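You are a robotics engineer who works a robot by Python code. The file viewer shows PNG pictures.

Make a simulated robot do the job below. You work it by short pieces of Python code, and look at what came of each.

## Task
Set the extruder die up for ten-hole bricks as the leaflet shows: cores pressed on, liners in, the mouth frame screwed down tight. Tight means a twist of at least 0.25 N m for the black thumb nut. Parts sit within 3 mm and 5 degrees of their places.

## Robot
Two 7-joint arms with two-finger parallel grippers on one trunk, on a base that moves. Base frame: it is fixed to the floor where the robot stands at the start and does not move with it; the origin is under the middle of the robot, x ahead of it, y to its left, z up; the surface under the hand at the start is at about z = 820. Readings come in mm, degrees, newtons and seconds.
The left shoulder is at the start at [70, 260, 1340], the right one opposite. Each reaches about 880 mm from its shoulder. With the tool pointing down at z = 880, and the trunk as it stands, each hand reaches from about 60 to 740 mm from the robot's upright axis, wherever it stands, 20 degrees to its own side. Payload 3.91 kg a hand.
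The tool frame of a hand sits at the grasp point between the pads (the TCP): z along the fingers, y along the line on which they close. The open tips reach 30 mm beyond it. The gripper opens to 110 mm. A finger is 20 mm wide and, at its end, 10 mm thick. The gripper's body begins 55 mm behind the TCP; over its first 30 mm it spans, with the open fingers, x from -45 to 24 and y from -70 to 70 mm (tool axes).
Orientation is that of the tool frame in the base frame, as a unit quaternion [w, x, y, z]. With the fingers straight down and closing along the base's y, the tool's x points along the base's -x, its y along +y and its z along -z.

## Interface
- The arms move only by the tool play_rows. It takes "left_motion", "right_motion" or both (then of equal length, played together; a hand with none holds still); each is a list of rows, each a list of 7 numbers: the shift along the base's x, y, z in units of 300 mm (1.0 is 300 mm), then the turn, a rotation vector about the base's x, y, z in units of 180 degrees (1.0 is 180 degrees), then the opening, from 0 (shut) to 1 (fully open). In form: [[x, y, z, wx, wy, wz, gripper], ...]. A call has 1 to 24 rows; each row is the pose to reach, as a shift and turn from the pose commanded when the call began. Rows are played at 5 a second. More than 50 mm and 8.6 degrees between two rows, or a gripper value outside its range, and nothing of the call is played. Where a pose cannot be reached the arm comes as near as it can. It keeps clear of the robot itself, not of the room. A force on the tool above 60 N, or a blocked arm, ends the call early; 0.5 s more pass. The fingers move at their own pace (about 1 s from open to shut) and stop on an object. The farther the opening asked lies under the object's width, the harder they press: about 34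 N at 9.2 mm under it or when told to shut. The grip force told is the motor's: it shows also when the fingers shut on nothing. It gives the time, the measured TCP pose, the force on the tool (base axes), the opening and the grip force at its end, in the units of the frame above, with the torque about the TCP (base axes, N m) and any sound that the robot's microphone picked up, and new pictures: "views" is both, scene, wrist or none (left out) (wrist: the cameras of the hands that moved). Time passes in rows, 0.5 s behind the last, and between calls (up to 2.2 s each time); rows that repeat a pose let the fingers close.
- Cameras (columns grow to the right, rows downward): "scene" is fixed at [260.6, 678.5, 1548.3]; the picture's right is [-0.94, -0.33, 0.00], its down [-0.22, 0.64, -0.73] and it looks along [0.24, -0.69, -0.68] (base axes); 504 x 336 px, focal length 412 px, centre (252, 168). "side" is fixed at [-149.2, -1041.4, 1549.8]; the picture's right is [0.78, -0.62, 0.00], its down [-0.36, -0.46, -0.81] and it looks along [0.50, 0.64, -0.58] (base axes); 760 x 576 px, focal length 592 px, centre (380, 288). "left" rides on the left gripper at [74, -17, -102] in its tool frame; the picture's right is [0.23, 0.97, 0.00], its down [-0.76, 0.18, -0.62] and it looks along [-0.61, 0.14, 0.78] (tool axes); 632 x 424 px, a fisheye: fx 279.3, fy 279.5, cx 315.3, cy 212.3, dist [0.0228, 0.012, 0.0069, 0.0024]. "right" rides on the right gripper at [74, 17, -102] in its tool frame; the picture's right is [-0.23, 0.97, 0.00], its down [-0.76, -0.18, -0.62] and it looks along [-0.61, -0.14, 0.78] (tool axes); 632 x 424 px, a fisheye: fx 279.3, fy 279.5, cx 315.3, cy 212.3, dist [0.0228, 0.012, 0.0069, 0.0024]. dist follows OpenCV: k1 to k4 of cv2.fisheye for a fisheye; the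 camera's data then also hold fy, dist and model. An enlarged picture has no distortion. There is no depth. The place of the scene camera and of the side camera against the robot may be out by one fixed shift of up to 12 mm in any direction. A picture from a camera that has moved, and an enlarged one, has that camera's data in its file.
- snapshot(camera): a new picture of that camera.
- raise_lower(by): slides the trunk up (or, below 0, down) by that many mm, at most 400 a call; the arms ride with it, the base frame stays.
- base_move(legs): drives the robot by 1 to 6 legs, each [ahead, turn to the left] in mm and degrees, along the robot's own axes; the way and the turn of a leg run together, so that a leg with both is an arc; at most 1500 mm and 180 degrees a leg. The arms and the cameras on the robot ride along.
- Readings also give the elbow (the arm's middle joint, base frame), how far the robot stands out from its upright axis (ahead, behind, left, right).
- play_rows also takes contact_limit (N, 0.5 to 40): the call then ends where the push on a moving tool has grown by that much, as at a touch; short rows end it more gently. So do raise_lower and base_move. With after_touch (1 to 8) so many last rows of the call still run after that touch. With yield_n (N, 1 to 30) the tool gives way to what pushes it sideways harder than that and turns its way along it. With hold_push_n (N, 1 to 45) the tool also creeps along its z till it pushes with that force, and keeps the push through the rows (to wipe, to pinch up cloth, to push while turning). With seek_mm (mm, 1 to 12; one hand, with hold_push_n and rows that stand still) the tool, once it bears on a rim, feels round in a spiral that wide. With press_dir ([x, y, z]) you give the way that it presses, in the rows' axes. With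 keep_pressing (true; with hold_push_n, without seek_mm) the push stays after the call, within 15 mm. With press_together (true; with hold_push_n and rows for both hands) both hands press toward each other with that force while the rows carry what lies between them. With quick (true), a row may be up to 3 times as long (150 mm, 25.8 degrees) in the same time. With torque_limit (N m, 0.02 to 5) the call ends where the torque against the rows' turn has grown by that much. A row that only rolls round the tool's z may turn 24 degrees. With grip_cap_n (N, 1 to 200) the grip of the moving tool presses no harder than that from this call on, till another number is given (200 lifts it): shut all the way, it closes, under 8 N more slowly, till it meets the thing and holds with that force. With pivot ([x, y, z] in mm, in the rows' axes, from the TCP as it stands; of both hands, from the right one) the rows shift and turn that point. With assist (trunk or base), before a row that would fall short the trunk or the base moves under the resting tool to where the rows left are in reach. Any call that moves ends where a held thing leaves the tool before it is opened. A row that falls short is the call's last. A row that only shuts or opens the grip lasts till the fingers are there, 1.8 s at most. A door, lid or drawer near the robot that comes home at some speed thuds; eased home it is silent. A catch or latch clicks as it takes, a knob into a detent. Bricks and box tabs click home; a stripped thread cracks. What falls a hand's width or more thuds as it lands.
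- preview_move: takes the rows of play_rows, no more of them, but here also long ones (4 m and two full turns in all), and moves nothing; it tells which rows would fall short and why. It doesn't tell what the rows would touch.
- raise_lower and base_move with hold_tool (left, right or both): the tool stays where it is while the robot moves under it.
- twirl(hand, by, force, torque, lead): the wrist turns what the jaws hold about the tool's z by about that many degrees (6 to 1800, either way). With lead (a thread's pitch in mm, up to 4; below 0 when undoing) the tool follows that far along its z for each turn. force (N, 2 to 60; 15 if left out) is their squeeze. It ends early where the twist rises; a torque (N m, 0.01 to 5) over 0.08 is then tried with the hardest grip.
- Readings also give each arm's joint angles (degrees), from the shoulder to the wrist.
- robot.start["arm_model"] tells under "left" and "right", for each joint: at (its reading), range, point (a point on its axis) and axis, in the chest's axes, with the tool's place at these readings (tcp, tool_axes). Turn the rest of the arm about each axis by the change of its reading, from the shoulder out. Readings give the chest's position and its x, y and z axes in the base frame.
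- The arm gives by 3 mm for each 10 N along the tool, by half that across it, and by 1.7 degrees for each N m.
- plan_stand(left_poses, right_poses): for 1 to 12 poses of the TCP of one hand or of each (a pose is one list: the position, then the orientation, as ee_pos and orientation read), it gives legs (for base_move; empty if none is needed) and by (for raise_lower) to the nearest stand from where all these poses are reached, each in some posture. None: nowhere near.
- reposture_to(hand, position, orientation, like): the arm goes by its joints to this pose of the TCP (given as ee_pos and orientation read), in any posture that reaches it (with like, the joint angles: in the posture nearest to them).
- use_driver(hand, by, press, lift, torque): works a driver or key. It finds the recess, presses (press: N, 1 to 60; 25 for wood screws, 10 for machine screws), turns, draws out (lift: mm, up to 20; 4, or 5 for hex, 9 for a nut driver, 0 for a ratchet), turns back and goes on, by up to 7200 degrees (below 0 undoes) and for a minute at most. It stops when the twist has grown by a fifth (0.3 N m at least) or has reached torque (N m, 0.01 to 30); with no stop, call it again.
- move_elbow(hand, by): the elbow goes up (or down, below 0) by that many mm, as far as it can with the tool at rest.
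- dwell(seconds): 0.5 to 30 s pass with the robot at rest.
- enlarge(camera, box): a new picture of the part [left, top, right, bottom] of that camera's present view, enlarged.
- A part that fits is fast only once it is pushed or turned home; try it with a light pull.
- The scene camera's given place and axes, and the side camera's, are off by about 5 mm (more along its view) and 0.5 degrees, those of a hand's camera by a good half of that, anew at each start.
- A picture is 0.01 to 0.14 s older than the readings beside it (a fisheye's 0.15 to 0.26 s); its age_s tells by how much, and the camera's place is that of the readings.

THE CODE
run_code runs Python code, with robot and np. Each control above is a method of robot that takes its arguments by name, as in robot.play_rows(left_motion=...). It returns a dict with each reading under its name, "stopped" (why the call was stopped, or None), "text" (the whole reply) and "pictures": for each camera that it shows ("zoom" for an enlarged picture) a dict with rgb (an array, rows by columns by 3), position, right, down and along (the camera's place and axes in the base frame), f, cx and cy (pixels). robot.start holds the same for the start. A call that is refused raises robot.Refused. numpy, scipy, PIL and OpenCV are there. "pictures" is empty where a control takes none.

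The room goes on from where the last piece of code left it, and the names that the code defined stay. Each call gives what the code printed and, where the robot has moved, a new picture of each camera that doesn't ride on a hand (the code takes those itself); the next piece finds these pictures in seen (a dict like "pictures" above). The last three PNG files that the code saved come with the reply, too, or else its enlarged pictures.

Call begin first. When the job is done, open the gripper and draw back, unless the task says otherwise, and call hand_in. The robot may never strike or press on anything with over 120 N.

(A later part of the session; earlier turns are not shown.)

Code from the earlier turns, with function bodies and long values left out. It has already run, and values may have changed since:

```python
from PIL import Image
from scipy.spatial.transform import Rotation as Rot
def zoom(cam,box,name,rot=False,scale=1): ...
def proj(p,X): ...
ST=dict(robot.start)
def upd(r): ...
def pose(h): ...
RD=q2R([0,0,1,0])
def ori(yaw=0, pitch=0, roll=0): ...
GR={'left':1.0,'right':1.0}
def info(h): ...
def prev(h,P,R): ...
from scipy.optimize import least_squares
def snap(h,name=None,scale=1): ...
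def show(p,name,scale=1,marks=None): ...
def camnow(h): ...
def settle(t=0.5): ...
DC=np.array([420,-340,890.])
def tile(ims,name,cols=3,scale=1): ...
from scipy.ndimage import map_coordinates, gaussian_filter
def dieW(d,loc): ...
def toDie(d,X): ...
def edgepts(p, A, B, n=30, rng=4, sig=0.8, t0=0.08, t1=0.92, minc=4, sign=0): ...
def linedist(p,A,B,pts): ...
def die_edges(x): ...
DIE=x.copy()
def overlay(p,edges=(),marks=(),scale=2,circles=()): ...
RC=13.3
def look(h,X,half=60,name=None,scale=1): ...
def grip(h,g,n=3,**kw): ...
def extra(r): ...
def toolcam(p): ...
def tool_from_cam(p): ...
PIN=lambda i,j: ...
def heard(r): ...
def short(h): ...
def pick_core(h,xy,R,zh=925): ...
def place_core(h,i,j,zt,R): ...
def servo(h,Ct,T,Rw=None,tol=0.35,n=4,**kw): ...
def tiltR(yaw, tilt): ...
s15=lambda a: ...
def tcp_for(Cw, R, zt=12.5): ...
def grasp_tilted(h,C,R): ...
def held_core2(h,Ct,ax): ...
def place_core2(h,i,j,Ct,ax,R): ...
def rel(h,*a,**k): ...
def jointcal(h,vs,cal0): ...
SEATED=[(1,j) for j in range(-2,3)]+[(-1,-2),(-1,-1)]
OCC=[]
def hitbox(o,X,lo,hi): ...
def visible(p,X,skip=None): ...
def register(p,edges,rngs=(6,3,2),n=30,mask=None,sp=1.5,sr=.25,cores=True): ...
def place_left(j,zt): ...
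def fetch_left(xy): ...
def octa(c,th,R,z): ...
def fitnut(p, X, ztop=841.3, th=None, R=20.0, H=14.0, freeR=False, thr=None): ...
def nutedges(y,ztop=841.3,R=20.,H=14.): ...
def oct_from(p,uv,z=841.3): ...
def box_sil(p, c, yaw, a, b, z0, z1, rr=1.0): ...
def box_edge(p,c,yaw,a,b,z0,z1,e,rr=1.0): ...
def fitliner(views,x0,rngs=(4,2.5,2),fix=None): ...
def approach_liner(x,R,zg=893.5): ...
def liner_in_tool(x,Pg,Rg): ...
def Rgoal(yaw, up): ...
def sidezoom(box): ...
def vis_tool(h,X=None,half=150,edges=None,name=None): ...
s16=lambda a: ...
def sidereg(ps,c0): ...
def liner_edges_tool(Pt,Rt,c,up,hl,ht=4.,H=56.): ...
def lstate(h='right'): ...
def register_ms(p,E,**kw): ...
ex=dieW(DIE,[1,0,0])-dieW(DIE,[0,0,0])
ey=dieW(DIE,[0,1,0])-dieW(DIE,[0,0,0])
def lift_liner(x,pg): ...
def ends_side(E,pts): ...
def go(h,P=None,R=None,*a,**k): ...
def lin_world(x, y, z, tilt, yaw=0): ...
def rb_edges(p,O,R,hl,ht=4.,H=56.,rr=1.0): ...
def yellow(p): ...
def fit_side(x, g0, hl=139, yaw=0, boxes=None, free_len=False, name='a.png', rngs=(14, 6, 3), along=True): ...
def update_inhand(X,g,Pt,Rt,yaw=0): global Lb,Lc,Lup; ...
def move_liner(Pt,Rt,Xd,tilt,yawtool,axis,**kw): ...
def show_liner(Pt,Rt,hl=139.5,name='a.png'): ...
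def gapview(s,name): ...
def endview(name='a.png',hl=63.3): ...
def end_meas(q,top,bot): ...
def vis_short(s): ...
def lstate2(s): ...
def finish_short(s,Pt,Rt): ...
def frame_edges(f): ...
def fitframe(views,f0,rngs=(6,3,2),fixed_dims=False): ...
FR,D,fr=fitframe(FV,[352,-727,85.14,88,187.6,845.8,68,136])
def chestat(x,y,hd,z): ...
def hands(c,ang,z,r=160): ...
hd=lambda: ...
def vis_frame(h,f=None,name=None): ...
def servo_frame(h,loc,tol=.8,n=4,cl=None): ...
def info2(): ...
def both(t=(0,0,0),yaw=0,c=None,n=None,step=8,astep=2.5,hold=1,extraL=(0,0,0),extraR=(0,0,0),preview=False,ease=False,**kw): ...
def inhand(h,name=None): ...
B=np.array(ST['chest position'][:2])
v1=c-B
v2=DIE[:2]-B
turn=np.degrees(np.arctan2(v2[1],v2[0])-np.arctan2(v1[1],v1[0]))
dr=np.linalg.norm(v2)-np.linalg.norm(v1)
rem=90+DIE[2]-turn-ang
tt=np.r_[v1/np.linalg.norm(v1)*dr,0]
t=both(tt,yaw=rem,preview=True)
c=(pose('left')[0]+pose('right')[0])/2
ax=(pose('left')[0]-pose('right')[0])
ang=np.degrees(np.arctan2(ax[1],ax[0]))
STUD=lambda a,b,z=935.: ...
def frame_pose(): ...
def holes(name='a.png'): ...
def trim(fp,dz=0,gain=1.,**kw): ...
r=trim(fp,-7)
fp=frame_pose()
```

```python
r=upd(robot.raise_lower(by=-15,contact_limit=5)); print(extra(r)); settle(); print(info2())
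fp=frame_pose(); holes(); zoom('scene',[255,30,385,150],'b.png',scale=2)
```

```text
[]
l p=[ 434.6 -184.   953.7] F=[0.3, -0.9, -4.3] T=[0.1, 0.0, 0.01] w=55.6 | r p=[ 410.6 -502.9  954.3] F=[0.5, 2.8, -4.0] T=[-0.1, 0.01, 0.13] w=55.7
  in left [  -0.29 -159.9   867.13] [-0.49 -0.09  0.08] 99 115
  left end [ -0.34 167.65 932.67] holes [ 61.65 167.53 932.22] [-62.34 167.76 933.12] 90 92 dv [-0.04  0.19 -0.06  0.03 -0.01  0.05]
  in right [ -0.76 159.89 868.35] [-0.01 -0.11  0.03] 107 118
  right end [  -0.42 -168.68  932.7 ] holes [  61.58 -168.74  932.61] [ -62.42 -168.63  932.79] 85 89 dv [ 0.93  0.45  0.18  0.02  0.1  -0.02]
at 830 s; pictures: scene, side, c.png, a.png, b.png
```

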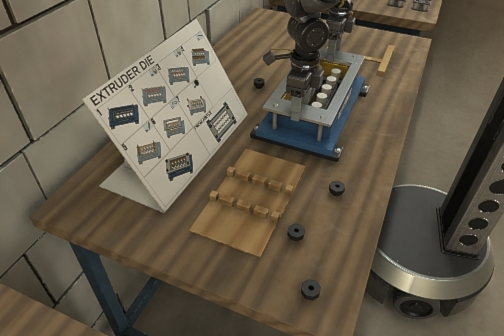

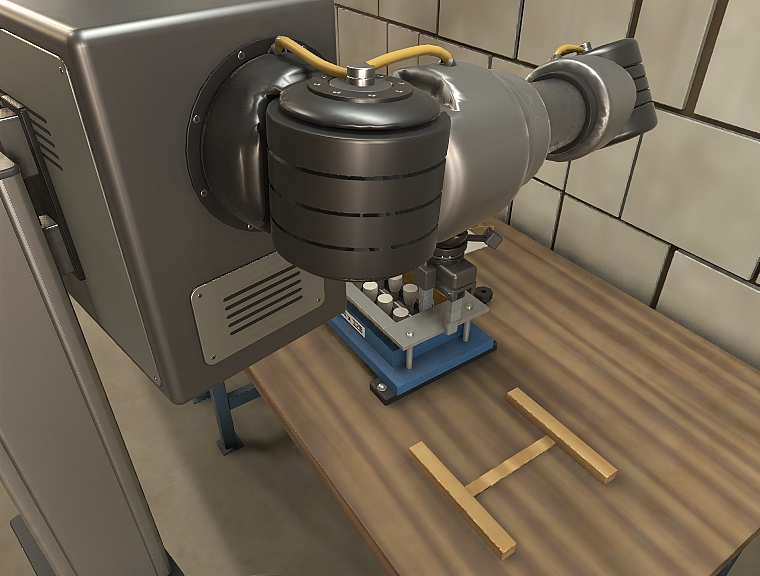

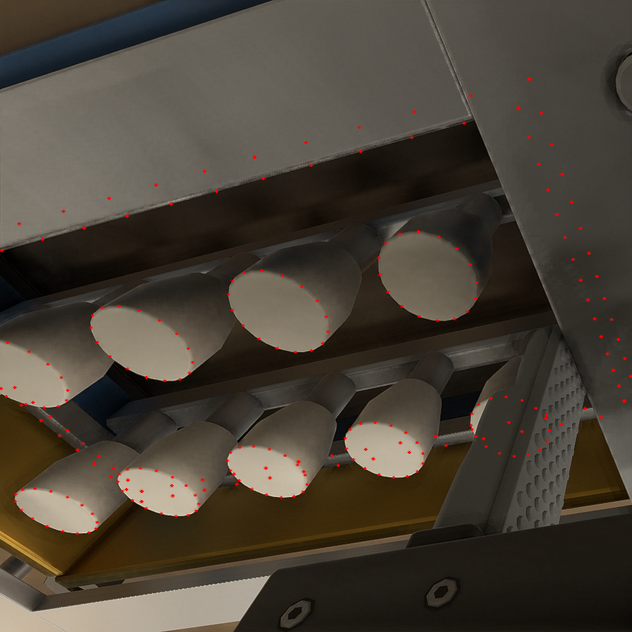

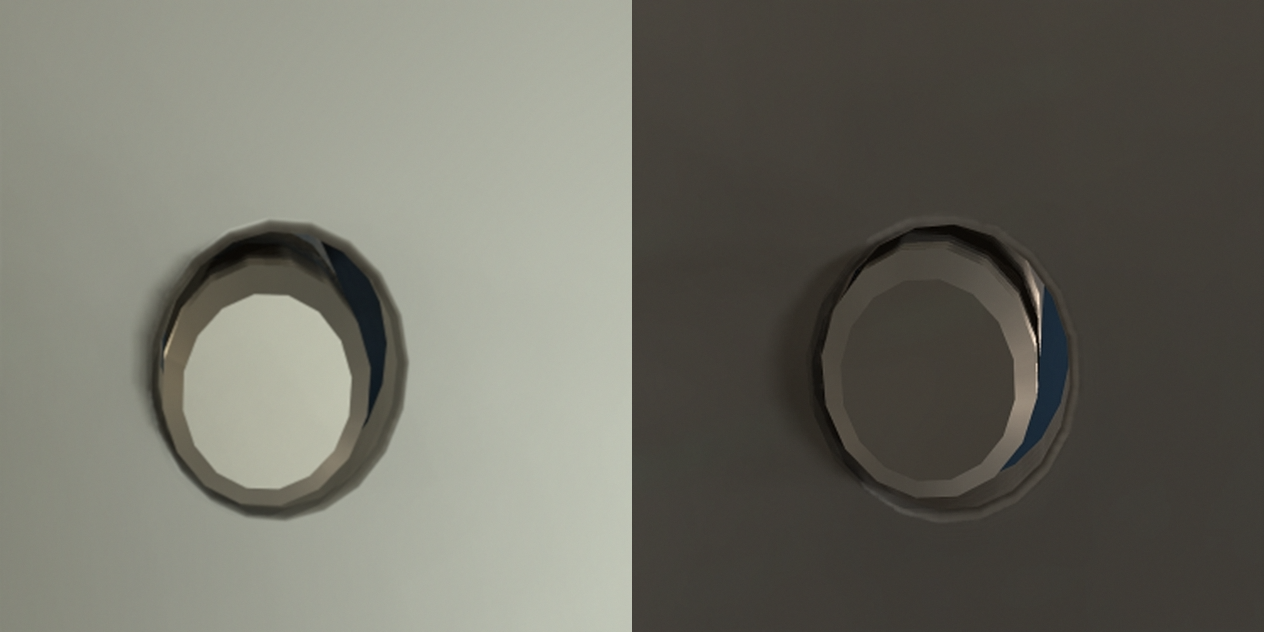

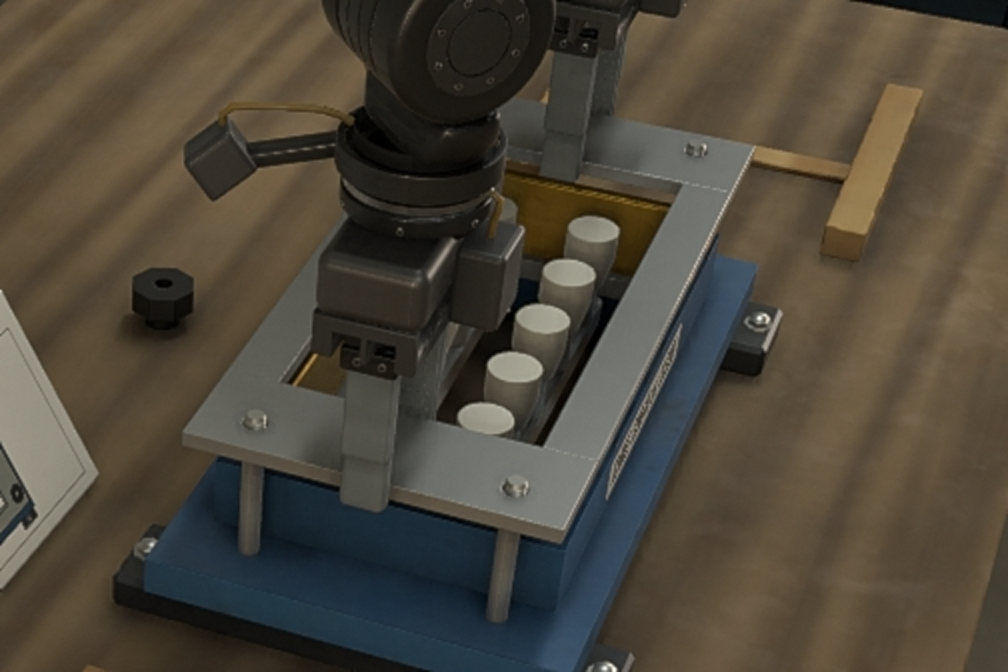

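```python
r=upd(robot.raise_lower(by=-15,contact_limit=5)); print(extra(r)); settle(); print(info2())
fp=frame_pose(); zoom('scene',[255,30,385,150],'b.png',scale=2)
```

```text
['stopped: the force on the tool changed by as much as was asked; the commanded pose is now the measured one']
l p=[ 434.3 -184.6  943.9] F=[0.3, -0.7, -2.1] T=[-0.06, 0.02, -0.03] w=55.6 | r p=[ 409.9 -502.3  945.2] F=[0.3, 1.1, -2.8] T=[0.01, -0.12, 0.15] w=55.7
  in left [  -0.24 -160.06  867.33] [-0.52  0.11  0.02] 98 98
  left end [ -0.36 167.44 923.52] holes [ 61.64 167.32 923.03] [-62.35 167.56 924.02] 88 89 dv [ 0.4   0.63 -0.12  0.08 -0.04  0.09]
  in right [ -0.77 159.92 868.24] [-0.08 -0.21  0.06] 103 104
  right end [  -1.07 -168.61  923.63] holes [  60.93 -168.82  923.53] [ -63.07 -168.4   923.73] 86 89 dv [ 0.7   1.07  0.47  0.08  0.02 -0.01]
at 832 s; pictures: scene, side, c.png, b.png
```

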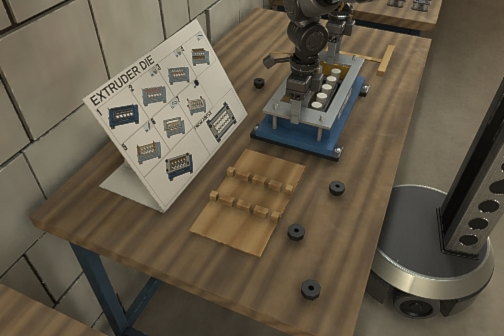

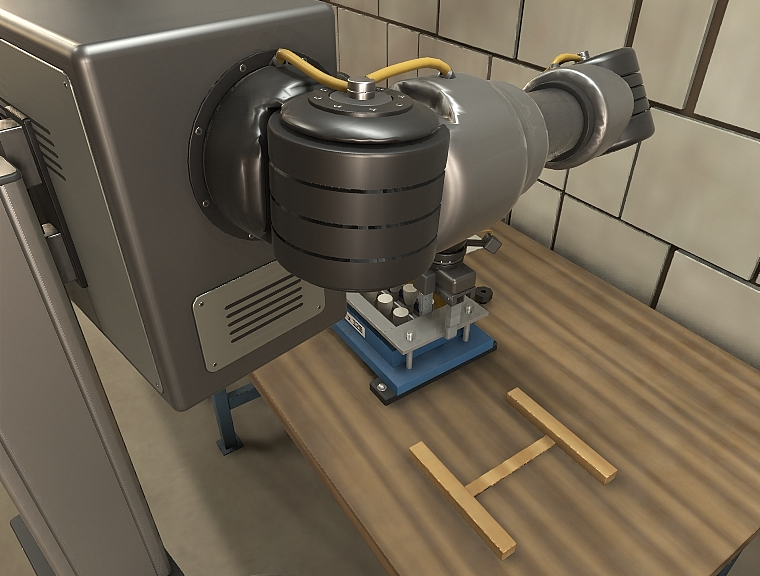

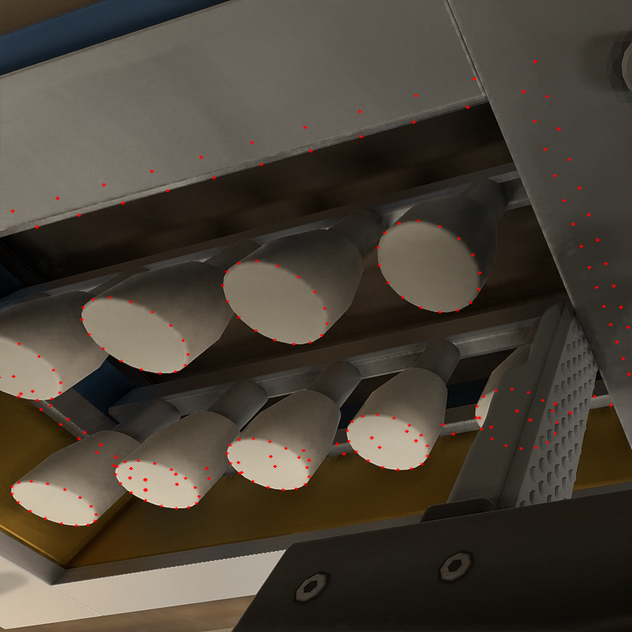

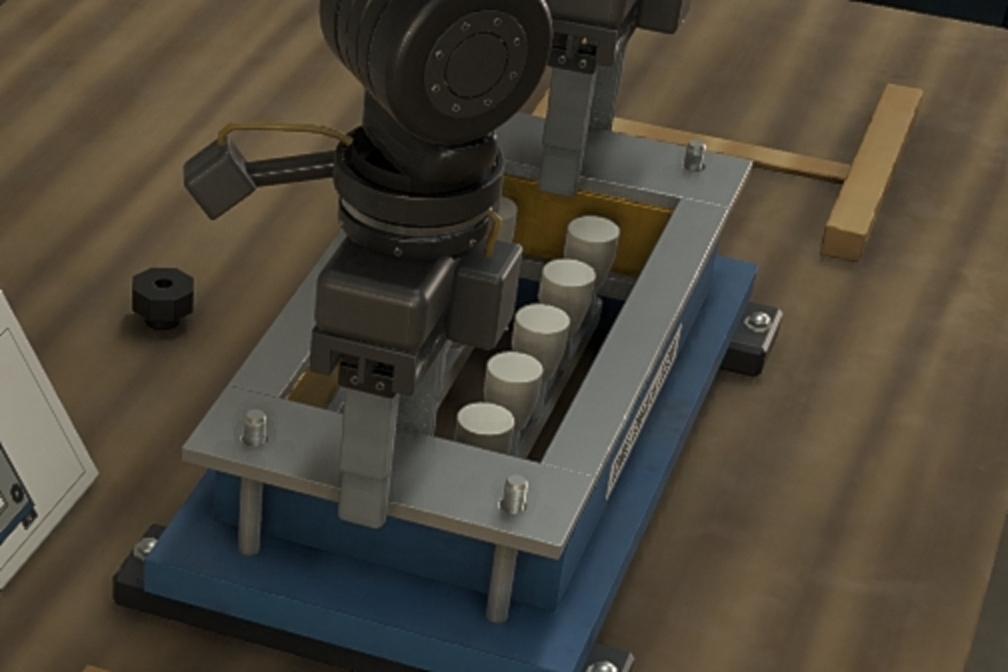

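```python
r=both([0,0,-1.3],step=.7)
GR['left']=GR['right']=0.61
r=both(n=1,hold=2)
r=both([0,0,30],step=5); r=both([0,0,70],step=15)
FR2=np.r_[DIE[:3],FR[3:5],922.5,FR[6:8]]
OCC.extend([((-92,-190,914),(-63,190,923)),((63,-190,914),(92,190,923)),((-92,131,914),(92,190,923)),((-92,-190,914),(92,-131,923))])
go('left',[350,-30,1080],ori(180))
TV=[]
for P,yaw in [([440,-420,1060],180),([410,-400,1060],110),([400,-330,1060],235)]:
    t=prev('right',P,ori(yaw))
    if 'every' not in t: print(t); continue
    go('right',P,ori(yaw),g=.9); settle(); p=look('right',DC,160); p['w']=ST['right_width']; pr,dv,ni,nn=register_ms(p,die_edges(DIE)[:8],rngs=(6,3,2)); print(dv,ni,nn); TV.append(pr)
sv=list(OCC); OCC.clear(); svs=list(SEATED); SEATED.clear()
FR2,D,f=fitframe(TV,FR2,rngs=(4,3,2)); OCC.extend(sv); SEATED.extend(svs); print(FR2,toDie(DIE,np.r_[FR2[:2],0]),FR2[2]-DIE[2],D,f)
tile([overlay(p,frame_edges(FR2),circles=[(STUD(a,b),4) for a in(-1,1) for b in(-1,1)],scale=1) for p in TV],'a.png')
```

```text
l p=[ 434.2 -184.8  943.9] F=[0.7, 1.4, 1.7] T=[0.12, 0.08, 0.02] w=55.6 | r p=[ 409.6 -502.5  944.9] F=[1.5, 2.8, -3.5] T=[-0.05, 0.05, 0.08] w=55.7
l p=[ 434.4 -185.2  944.5] F=[-0.1, 0.5, -0.5] T=[-0.03, -0.03, 0.0] w=66.7 | r p=[ 409.2 -504.1  946.1] F=[0.0, 0.9, 0.6] T=[-0.02, -0.01, -0.01] w=66.6
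l p=[ 434.4 -185.2  973.5] F=[-0.4, -0.8, 0.3] T=[-0.01, 0.02, 0.01] w=66.7 | r p=[ 410.9 -504.1  973.4] F=[-1.0, 1.1, 0.0] T=[0.01, -0.03, 0.0] w=66.6
l p=[ 435.8 -183.3 1044.5] F=[-0.3, -0.5, 0.0] T=[-0.01, 0.01, -0.01] w=66.7 | r p=[ 410.5 -502.2 1045.1] F=[0.8, 0.6, -0.2] T=[-0.01, -0.02, 0.01] w=66.6
left p=[ 350.3  -32.8 1080.5] ypr=[-179.8,-0.2,0.0] F=[0.3, -0.6, 0.3] T=[-0.01, -0.05, 0.0] w=66.7 gf=0.1 stop=None t=842.8
right p=[ 437.8 -421.6 1060.1] ypr=[-180.0,0.2,0.0] F=[-0.2, 0.4, -0.3] T=[0.01, 0.0, -0.04] w=98.6 gf=0.0 stop=None t=844.6
[0.07 0.52 0.31 0.02 0.04 0.03] 174 183
right p=[ 411.2 -399.6 1059.2] ypr=[110.0,-0.0,0.0] F=[-0.4, 0.1, -0.5] T=[0.02, -0.02, 0.02] w=98.6 gf=0.1 stop=None t=848.1
[ 0.11 -1.4  -1.23 -0.   -0.05 -0.  ] 231 235
right hand would fall short: row 9 (row 9: joint 2, 5 at its end (1 is at the shoulder); short by 8.0 mm and 10.0 degrees; no clear posture reaches the last pose from here; it does with the tool turned by [9.0, 12.0, 0.0] degrees about the base axes; with assist the robot looks for a place from which the rows are in reach)
[ 421.77 -344.07   -4.68   89.93  188.38  922.46   64.1   131.88] [-0.76 -0.95  0.  ] -0.07019047021503155 [[-0.06  0.2  -0.11]
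 [ 0.06 -0.2   0.11]] 0.9561128526645768
at 849 s; pictures: scene, side, a.png
```

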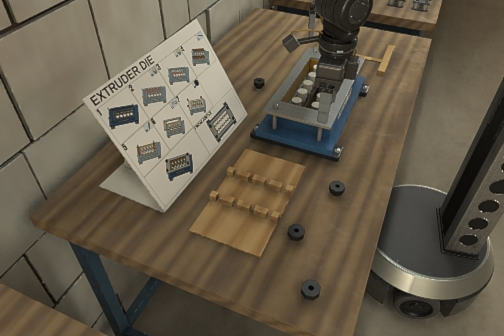

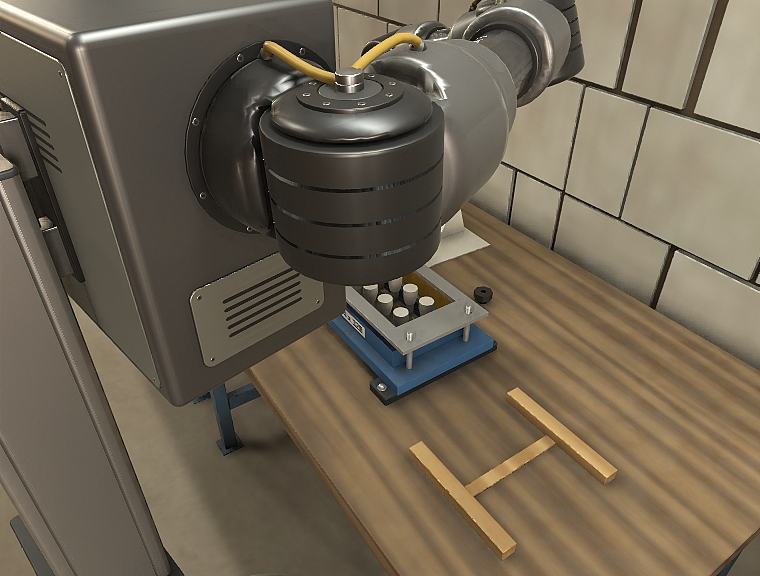

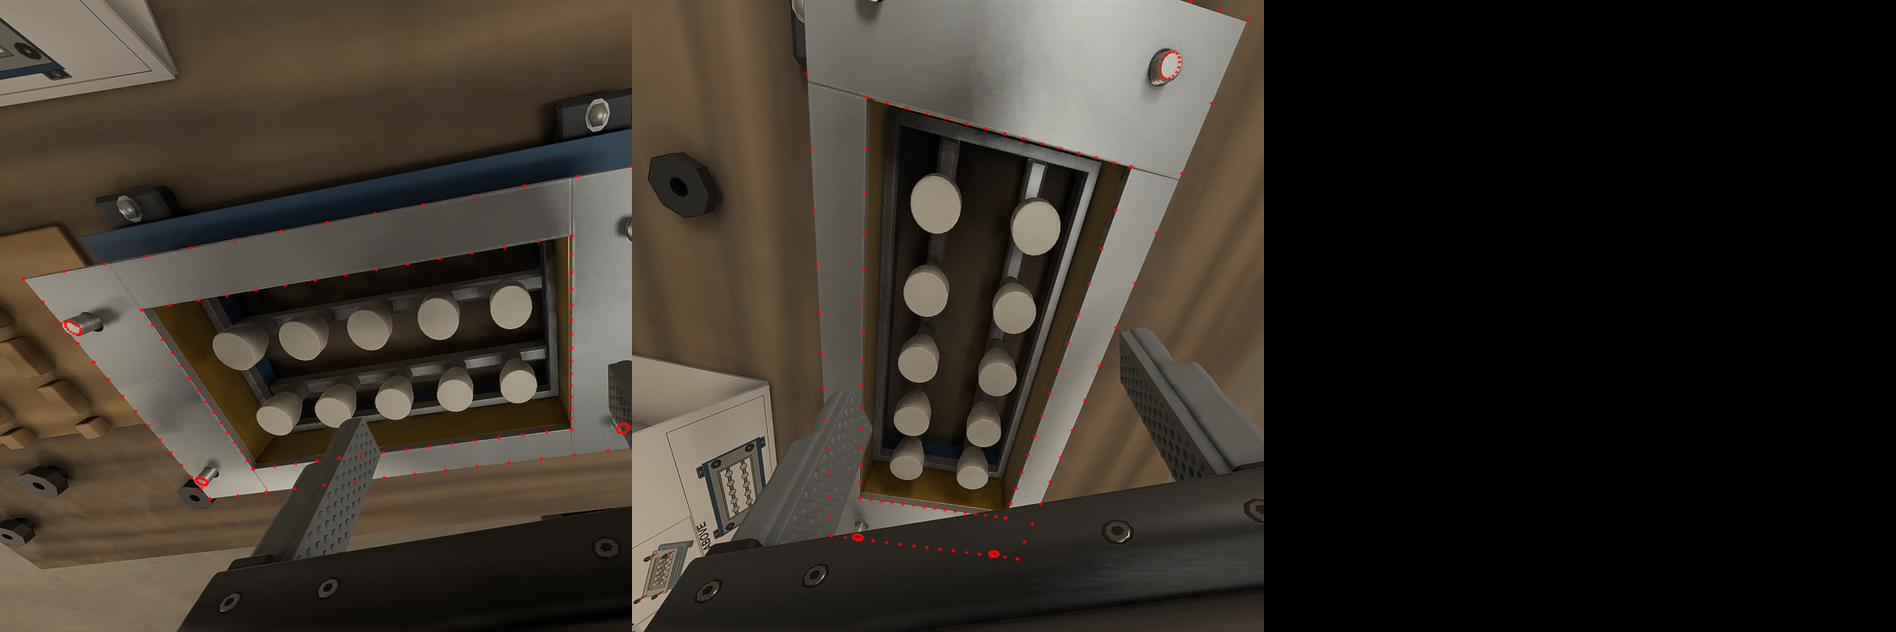

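```python
RNUT=18.8
def nut_model(p,y,ztop,H=14.,down=1):
    T=octa(y,y[2],RNUT,ztop); Bt=octa(y,y[2],RNUT,ztop-H*down); o=p['position']; E=[]; vis=[]
    for k in range(8):
        m=(T[k]+T[(k+1)%8])/2; n=m[:2]-y[:2]; vis.append(n@(o[:2]-m[:2])>0)
    for k in range(8):
        if vis[k]: E.append((Bt[k],Bt[(k+1)%8]))
        else: E.append((T[k],T[(k+1)%8]))
        if vis[k]!=vis[k-1]: E.append((T[k],Bt[k]))
    top=[(T[k],T[(k+1)%8]) for k in range(8) if vis[k]]
    return E,top
def findnut(p,X,ztop=841.3,span=8,ths=np.arange(-22.5,22.5,3),down=1):
    g=gaussian_filter(np.asarray(p['rgb']).astype(float)[...,0],1.5); ts=np.linspace(.15,.85,5); best=[]
    sc=p['f']/np.linalg.norm(np.array([X[0],X[1],ztop])-p['position']); dpx=max(2,sc*.8)
    for th in ths:
        E,_=nut_model(p,np.array([X[0],X[1],th]),ztop,down=down); Pw=np.array([A+(B-A)*t for A,B in E for t in ts])
        c=proj(p,[X[0],X[1],ztop-7*down]); N=[]
        for A,B in E:
            a,b=proj(p,A),proj(p,B); d=(b-a)/np.linalg.norm(b-a); n=np.array([-d[1],d[0]]); n*=np.sign(n@((a+b)/2-c)); N+=[n]*len(ts)
        N=np.array(N)
        for dx in np.arange(-span,span+.1,1):
            for dy in np.arange(-span,span+.1,1):
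                uv=proj(p,Pw+[dx,dy,0]); a=uv+N*dpx; b=uv-N*dpx
                d=map_coordinates(g,[a[:,1],a[:,0]],order=1,mode='nearest')-map_coordinates(g,[b[:,1],b[:,0]],order=1,mode='nearest')
                best.append((np.mean(np.sign(d)*np.sqrt(np.abs(d))),X[0]+dx,X[1]+dy,th))
    y=np.array(max(best)[1:])
    for rng in (max(3,sc*1.0),3):
        E,top=nut_model(p,y,ztop,down=down); OB=[(k,edgepts(p,A,B,n=8,rng=rng,minc=1,t0=.15,t1=.85)) for k,(A,B) in enumerate(E)]; y0=y.copy()
        def res(v):
            M=Rot.from_euler('z',v[2]-y0[2],degrees=True); c0=np.r_[y0[:2],0]; c1=np.r_[v[:2],0]
            return np.concatenate([linedist(p,c1+M.apply(E[k][0]-c0),c1+M.apply(E[k][1]-c0),pts) for k,pts in OB if len(pts)])/sc
        o=least_squares(res,y,loss='cauchy',f_scale=.2); y=o.x
    E,top=nut_model(p,y,ztop,down=down)
    return y,int((np.abs(o.fun)<.3).sum()),E+top
go('right',[380,-720,1080],ori(170),g=.55)
r=upd(robot.raise_lower(by=-40)); settle(); print(ST['chest position'])
go('left',[297,-39,930],ori(205),g=.52); print(ST['left_joint angles'])
p=look('left',[297,-39,841],55); y,n,E=findnut(p,[297,-39]); print(y,n); Image.fromarray(overlay(p,E,scale=1)).save('a.png')
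```

```text
right p=[ 379.2 -718.8 1079.7] ypr=[169.8,-0.1,0.1] F=[-0.1, -1.2, 0.4] T=[0.0, 0.04, -0.02] w=60.6 gf=0.1 stop=None t=851.8
[-48.8, -529.2, 1351.2]
left p=[297.7 -34.8 929.9] ypr=[-155.2,0.2,-0.2] F=[0.1, 0.0, -0.6] T=[0.01, 0.01, 0.01] w=56.4 gf=0.1 stop=None t=855.4
[85.3, 65.3, -118.9, 108.6, -58.9, -11.9, -30.3]
[297.55 -37.12 -19.89] 59
at 855 s; pictures: scene, side, a.png
```

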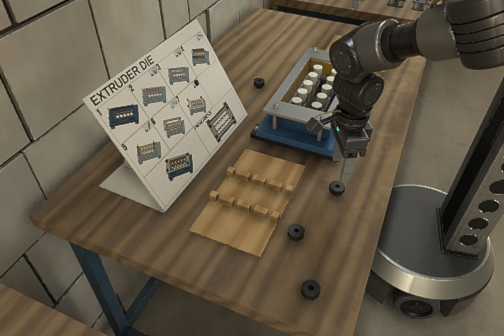

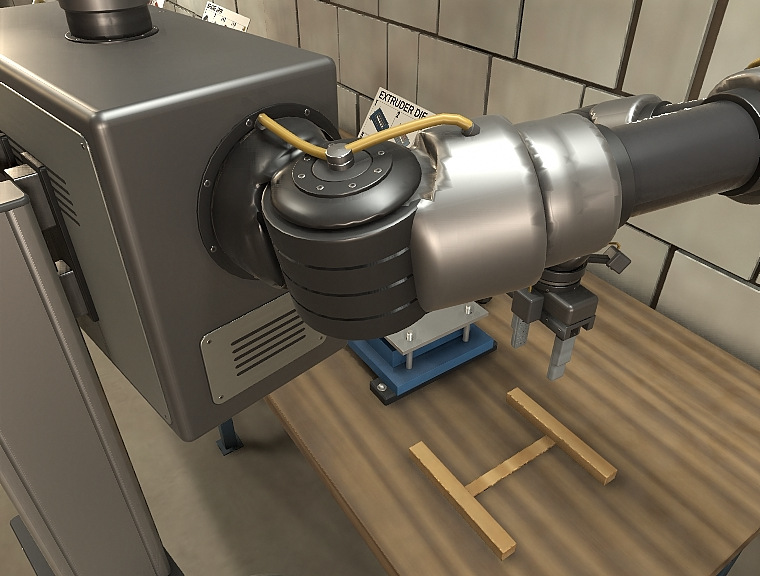

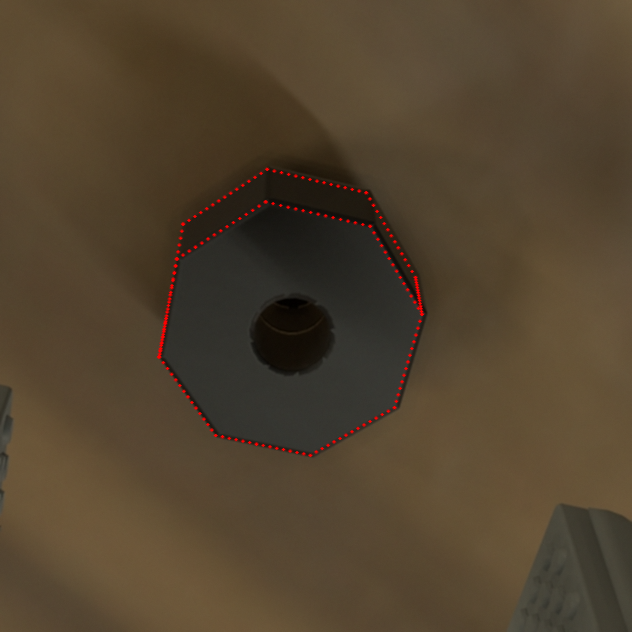

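```python
import inspect
settle()
p=look('left',[297.5,-37,835],45)
y,ni,E=findnut(p,[297.5,-37],span=3); print(y,ni,tool_from_cam(p)[0],info('left'))
Image.fromarray(overlay(p,E,scale=1)).save('a.png')
```

```text
[297.68 -36.82 -19.8 ] 60 [299.22 -33.69 930.24] left p=[297.7 -34.7 929.9] ypr=[-155.2,0.2,-0.2] F=[0.1, 0.4, 0.5] T=[-0.01, 0.0, 0.01] w=56.4 gf=0.1 stop=None t=855.9
at 856 s; pictures: scene, side, a.png
```

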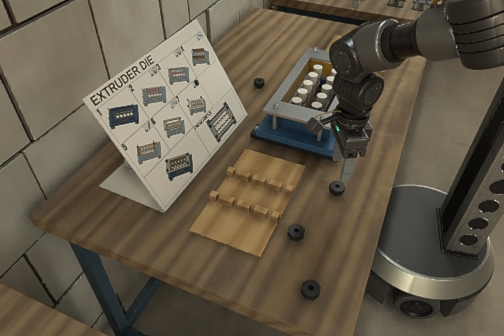

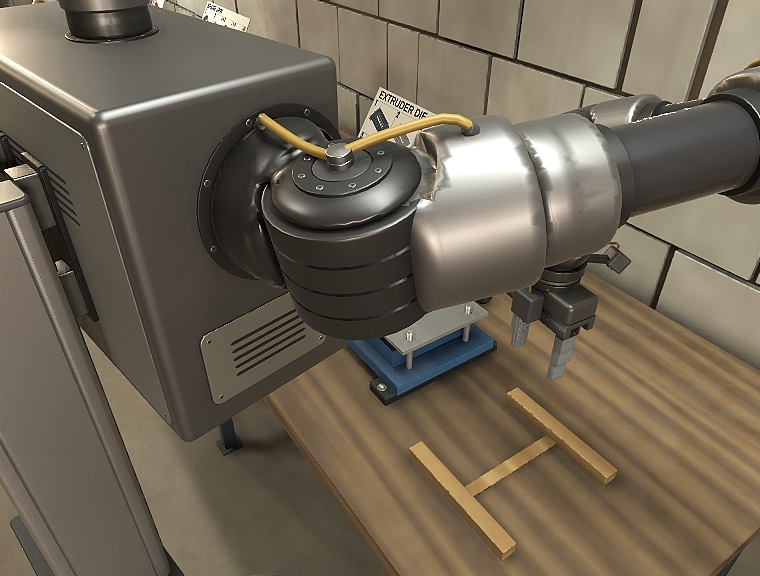

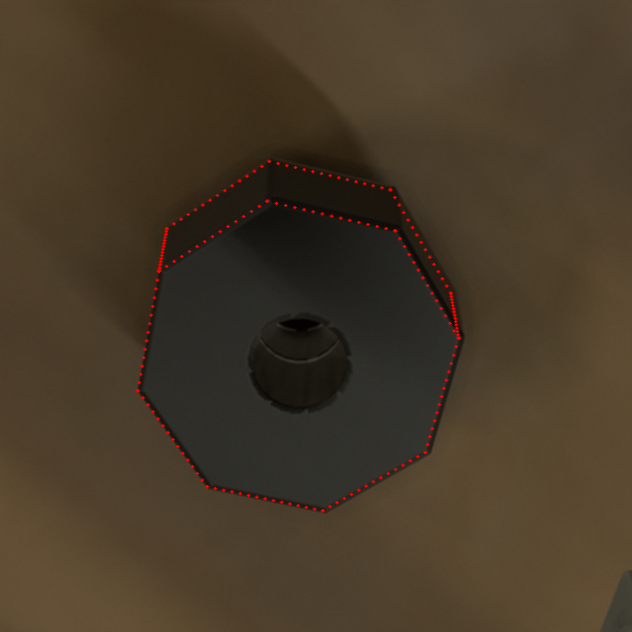

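```python
def nutservo(h,X,z=None,tol=.7,n=3,span=4,name=None,th=None):
    X=np.array(X[:2],float)
    for k in range(n+1):
        p=look(h,np.r_[X,835],50 if pose(h)[0][2]>900 else 62)
        y,ni,E=findnut(p,X,span=span,ths=np.arange(-22.5,22.5,3) if th is None else [th-2,th,th+2]); Pt,Rt=tool_from_cam(p); X=y[:2]; th=y[2]
        az=Rt.apply([0,0,1]); Pa=Pt+az*(834-Pt[2])/az[2]
        yaw=(Rt*RD.inv()).as_euler('ZYX',degrees=True)[0]; dyaw=(y[2]-yaw+22.5)%45-22.5
        d=y[:2]-Pt[:2]
        print('nut',y,ni,'d',d,'d axis',y[:2]-Pa[:2],'dyaw %.1f'%dyaw,'z %.1f'%Pt[2])
        dz=0 if z is None else z-Pt[2]
        if (np.linalg.norm(d)<tol and abs(dyaw)<1.2 and abs(dz)<1.5) or k==n: break
        Rw=ori(yaw+dyaw); rv=np.degrees((Rw*Rt.inv()).as_rotvec())
        rel(h,np.r_[d,dz],rv if np.linalg.norm(rv)>.5 else np.zeros(3),step=20); span=2
    if name: Image.fromarray(overlay(p,E,scale=1)).save(name)
    return y,d
y,d=nutservo('left',[297.6,-36.9],z=880,name='a.png',th=-19.9); print(info('left'))
```

```text
nut [297.68 -36.84 -19.89] 60 d [-1.54 -3.14] d axis [-1.11 -3.16] dyaw 0.2 z 930.2
nut [295.89 -36.93 -16.34] 54 d [-0.39  3.08] d axis [-0.11  3.01] dyaw 3.7 z 878.8
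nut [295.93 -37.07 -19.55] 56 d [-0.65  0.06] d axis [-0.82 -0.12] dyaw -3.0 z 880.1
nut [296.07 -37.35 -18.86] 70 d [0.54 0.11] d axis [0.66 0.43] dyaw 0.3 z 879.2
left p=[295.  -38.4 880. ] ypr=[-154.1,0.3,0.3] F=[0.7, 1.0, 0.2] T=[0.01, 0.02, 0.0] w=56.4 gf=0.2 stop=None t=859.4
at 859 s; pictures: scene, side, a.png
```

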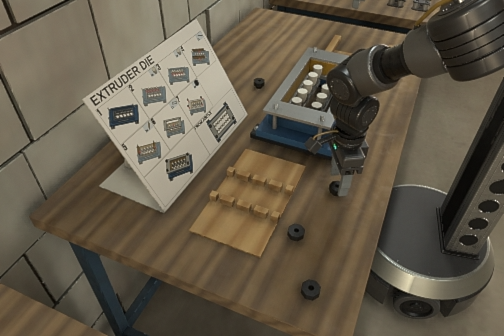

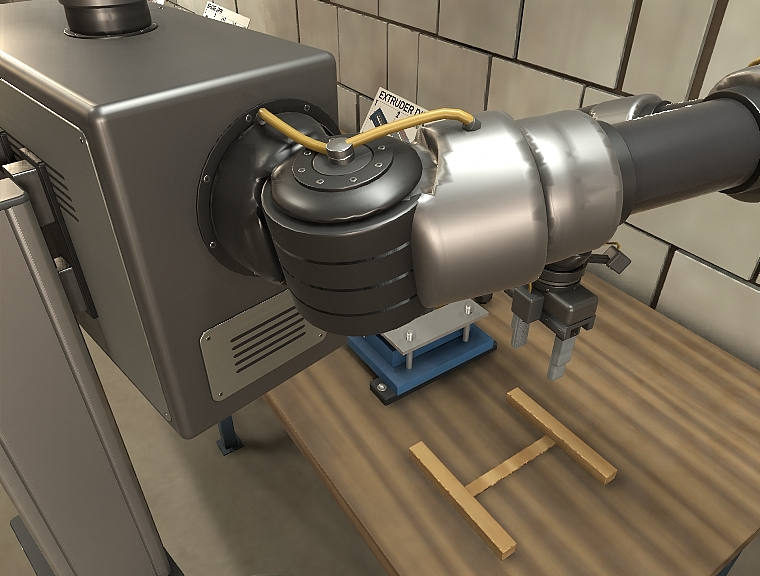

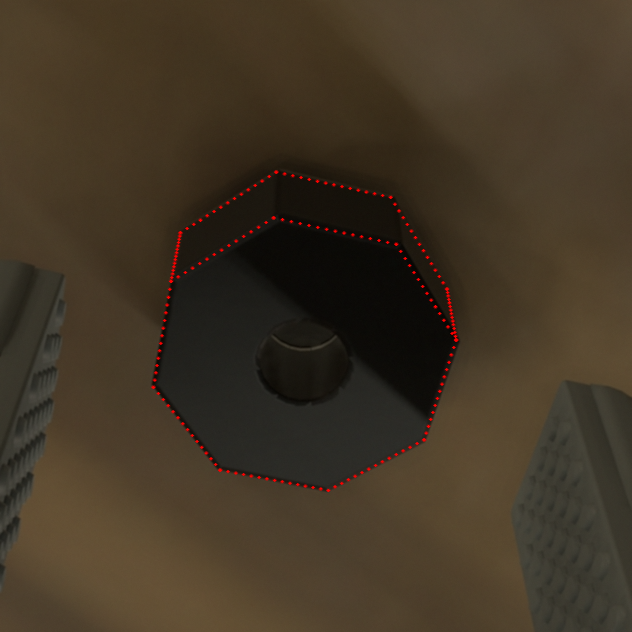

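```python
rel('left',[0.4,0.1,-21.5],step=8)
y,d=nutservo('left',y,z=857.7,name='a.png',th=y[2],span=2,tol=.6); print(info('left'))
```

```text
nut [296.21 -37.62 -19.39] 51 d [-0.29  0.56] d axis [-0.23  0.78] dyaw -0.4 z 860.1
nut [297.56 -36.97 -19.64] 52 d [0.39 0.1 ] d axis [0.32 0.02] dyaw -0.1 z 856.5
left p=[295.4 -39.  857.2] ypr=[-154.6,-0.3,-0.2] F=[0.3, -0.5, -0.1] T=[0.03, 0.0, 0.01] w=56.4 gf=0.1 stop=None t=862.1
at 862 s; pictures: scene, side, a.png
```

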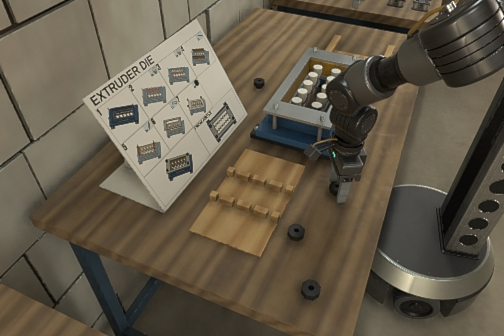

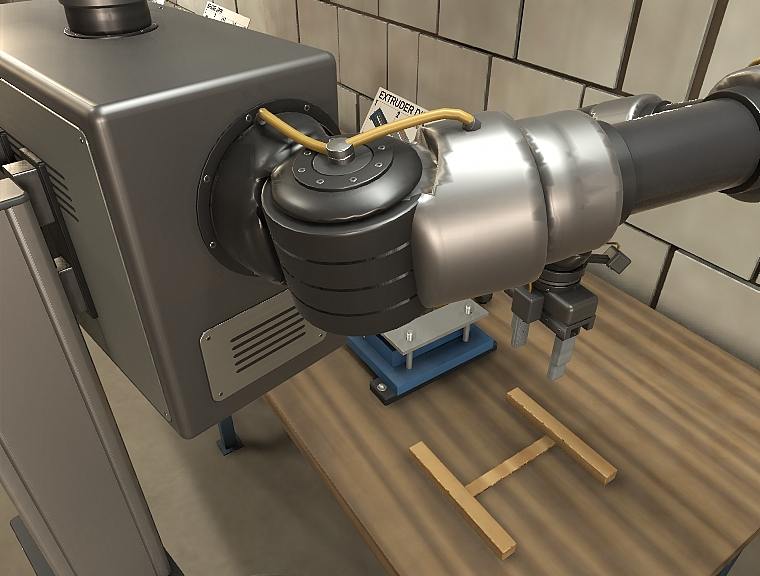

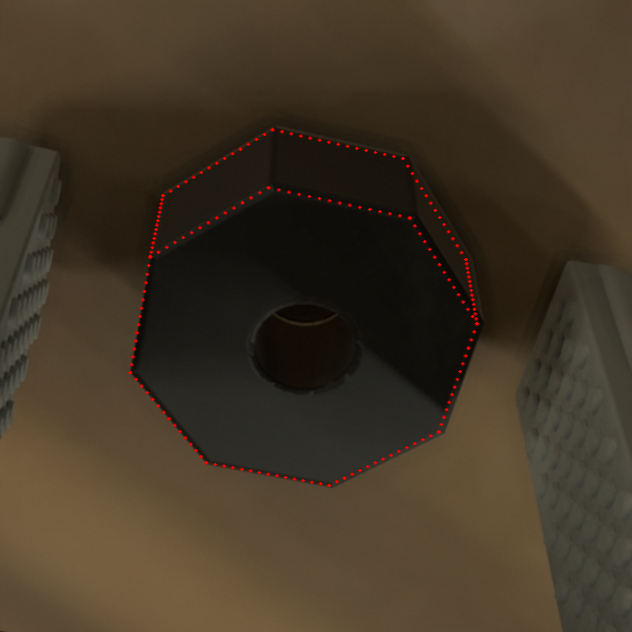

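```python
r=grip('left',0.36,n=2); r=grip('left',0.0,n=4,grip_cap_n=200); print(info('left'),extra(r))
settle()
p=look('left',[297,-37,835],62); y,ni,E=findnut(p,y[:2],span=2,ths=[y[2]-2,y[2],y[2]+2]); Pt,Rt=tool_from_cam(p)
print(y,ni,'in tool',Rt.inv().apply(np.r_[y[:2],841.3]-Pt),Pt)
ims=[overlay(p,E,scale=1)]
r=rel('left',[0,0,110],step=15); print(info('left'),heard(r))
P,R=pose('left'); p=look('left',P+R.apply([0,0,22]),62); ims.append(p['rgb']); pn=p
tile(ims,'a.png',2)
```

```text
left p=[295.3 -39.4 857.1] ypr=[-154.6,-0.3,-0.2] F=[-0.1, 0.1, -0.1] T=[0.01, 0.0, 0.02] w=34.6 gf=33.8 stop=None t=864.3 []
[297.47 -37.03 -18.69] 58 in tool [ 1.13  0.18 14.62] [296.32 -37.41 855.91]
left p=[293.6 -37.9 966.5] ypr=[-154.6,-0.3,-0.2] F=[-0.3, 0.6, -0.1] T=[-0.02, -0.01, -0.01] w=34.6 gf=34.2 stop=None t=867.5 []
at 867 s; pictures: scene, side, a.png
```

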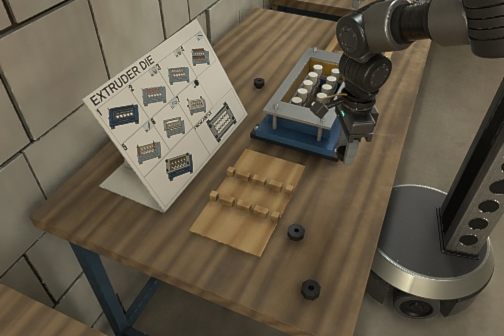

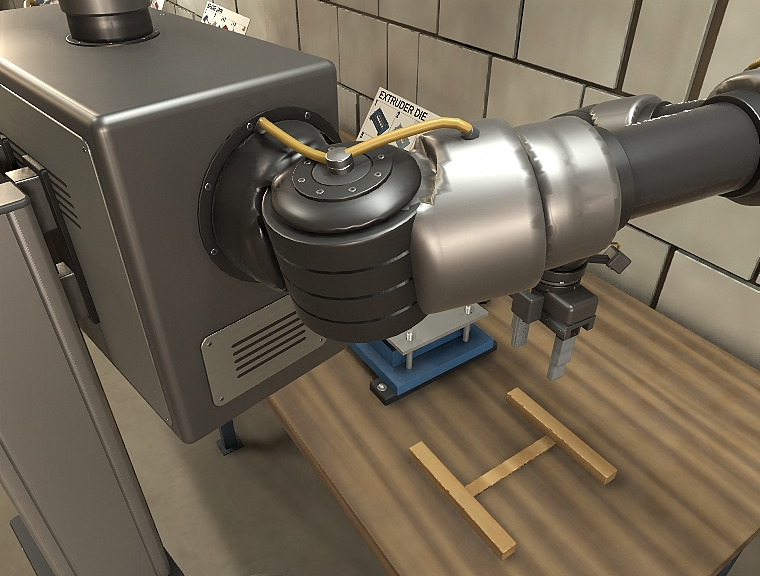

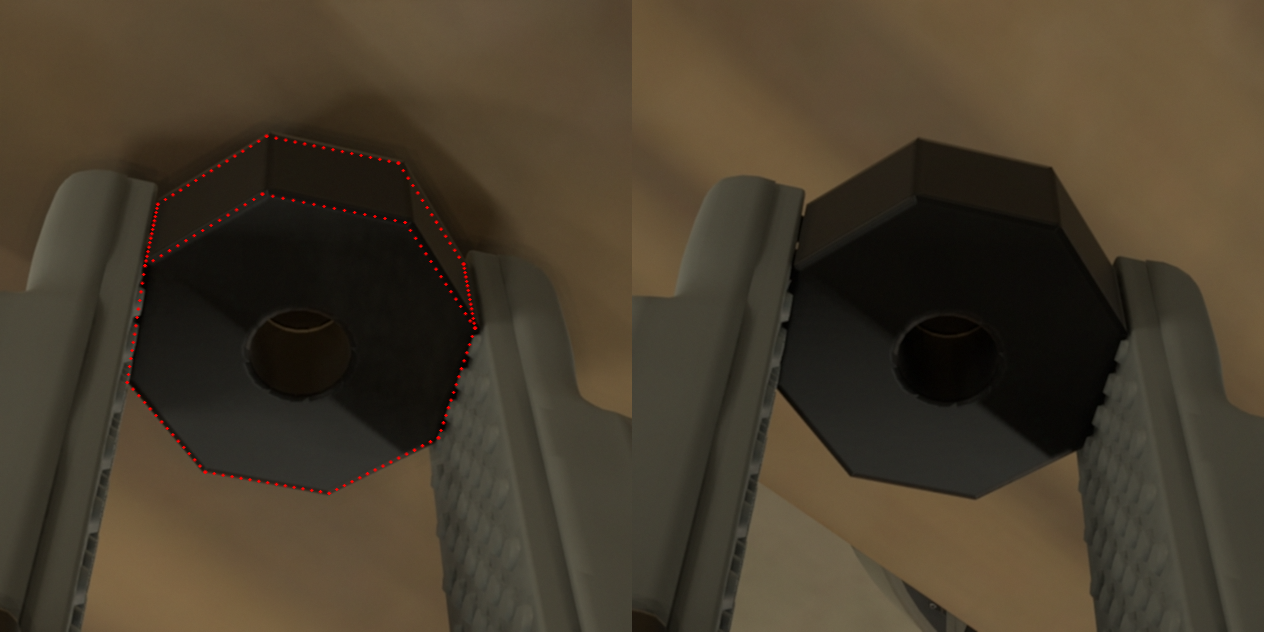

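```python
def nutinhand(h,zt=15.3,name=None):
    P,R=pose(h); p=look(h,P+R.apply([0,0,22]),62); q=toolcam(p)
    y,ni,E=findnut(q,[0.5,0],ztop=zt,span=2,ths=[-2,0,2],down=-1)
    if name: Image.fromarray(overlay(q,E,scale=1)).save(name)
    return y,ni,q,E
y,ni,q,E=nutinhand('left',name='a.png'); print(y,ni)
NH=y.copy()
S=STUD(-1,1); print(S)
print(prev('left',np.r_[S[:2],1035],ori(300))[:200])
go('left',[294,-38,1035],ori(205))
go('left',np.r_[S[:2],1035],ori(300)); print(ST['left_joints'] if 'left_joints' in ST else ST.keys())
p=snap('left','b.png') if 'name' in inspect.signature(snap).parameters else snap('left')
```

```text
[ 0.86  0.25 -4.43] 42
[ 374.3  -170.75  935.  ]
every row is in reach
left p=[ 294.3  -38.  1035.5] ypr=[-155.2,0.2,-0.2] F=[0.2, -0.4, -0.4] T=[0.02, 0.0, 0.02] w=34.6 gf=33.9 stop=None t=869.0
left p=[ 375.6 -170.9 1034.5] ypr=[-60.3,-0.0,0.0] F=[-0.8, -0.1, -0.2] T=[0.02, -0.01, 0.02] w=34.6 gf=34.6 stop=None t=872.9
dict_keys(['stopped', 'text', 'time_s', 'left_ee_pos', 'left_orientation', 'left_contact_force', 'left_wrist_torque', 'left_width', 'left_finger_force', 'left_joint angles', 'left_elbow', 'right_ee_pos', 'right_orientation', 'right_contact_force', 'right_wrist_torque', 'right_width', 'right_finger_force', 'right_joint angles', 'right_elbow', 'trunk travel left (down, up)', 'robot x, y, heading', 'stands out', 'chest position', 'chest axes', 'pictures', 'arm_model', 'left hand out of reach, approached as far as the arm can', "left joints allow a turn about the tool's z of", "right joints allow a turn about the tool's z of", 'left_mean force', 'right_mean force', 'stopped in row 9 (right hand)', 'right hand out of reach, approached as far as the arm can', 'heard', 'stopped in row 14 (right hand)', 'stopped in row 7 (right hand)',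 'stopped in row 8 (right hand)', 'stopped in row 6 (right hand)', 'cut short', 'stopped in row 13 (right hand)', 'stopped in row 13 (left hand)', 'stopped in row 7 (left hand)', 'stopped in row 14 (left hand)', 'stopped in row 4 (right hand)', 'stopped in row 12 (right hand)', 'stopped in row 11 (right hand)'])
at 873 s; pictures: scene, side, a.png, b.png
```

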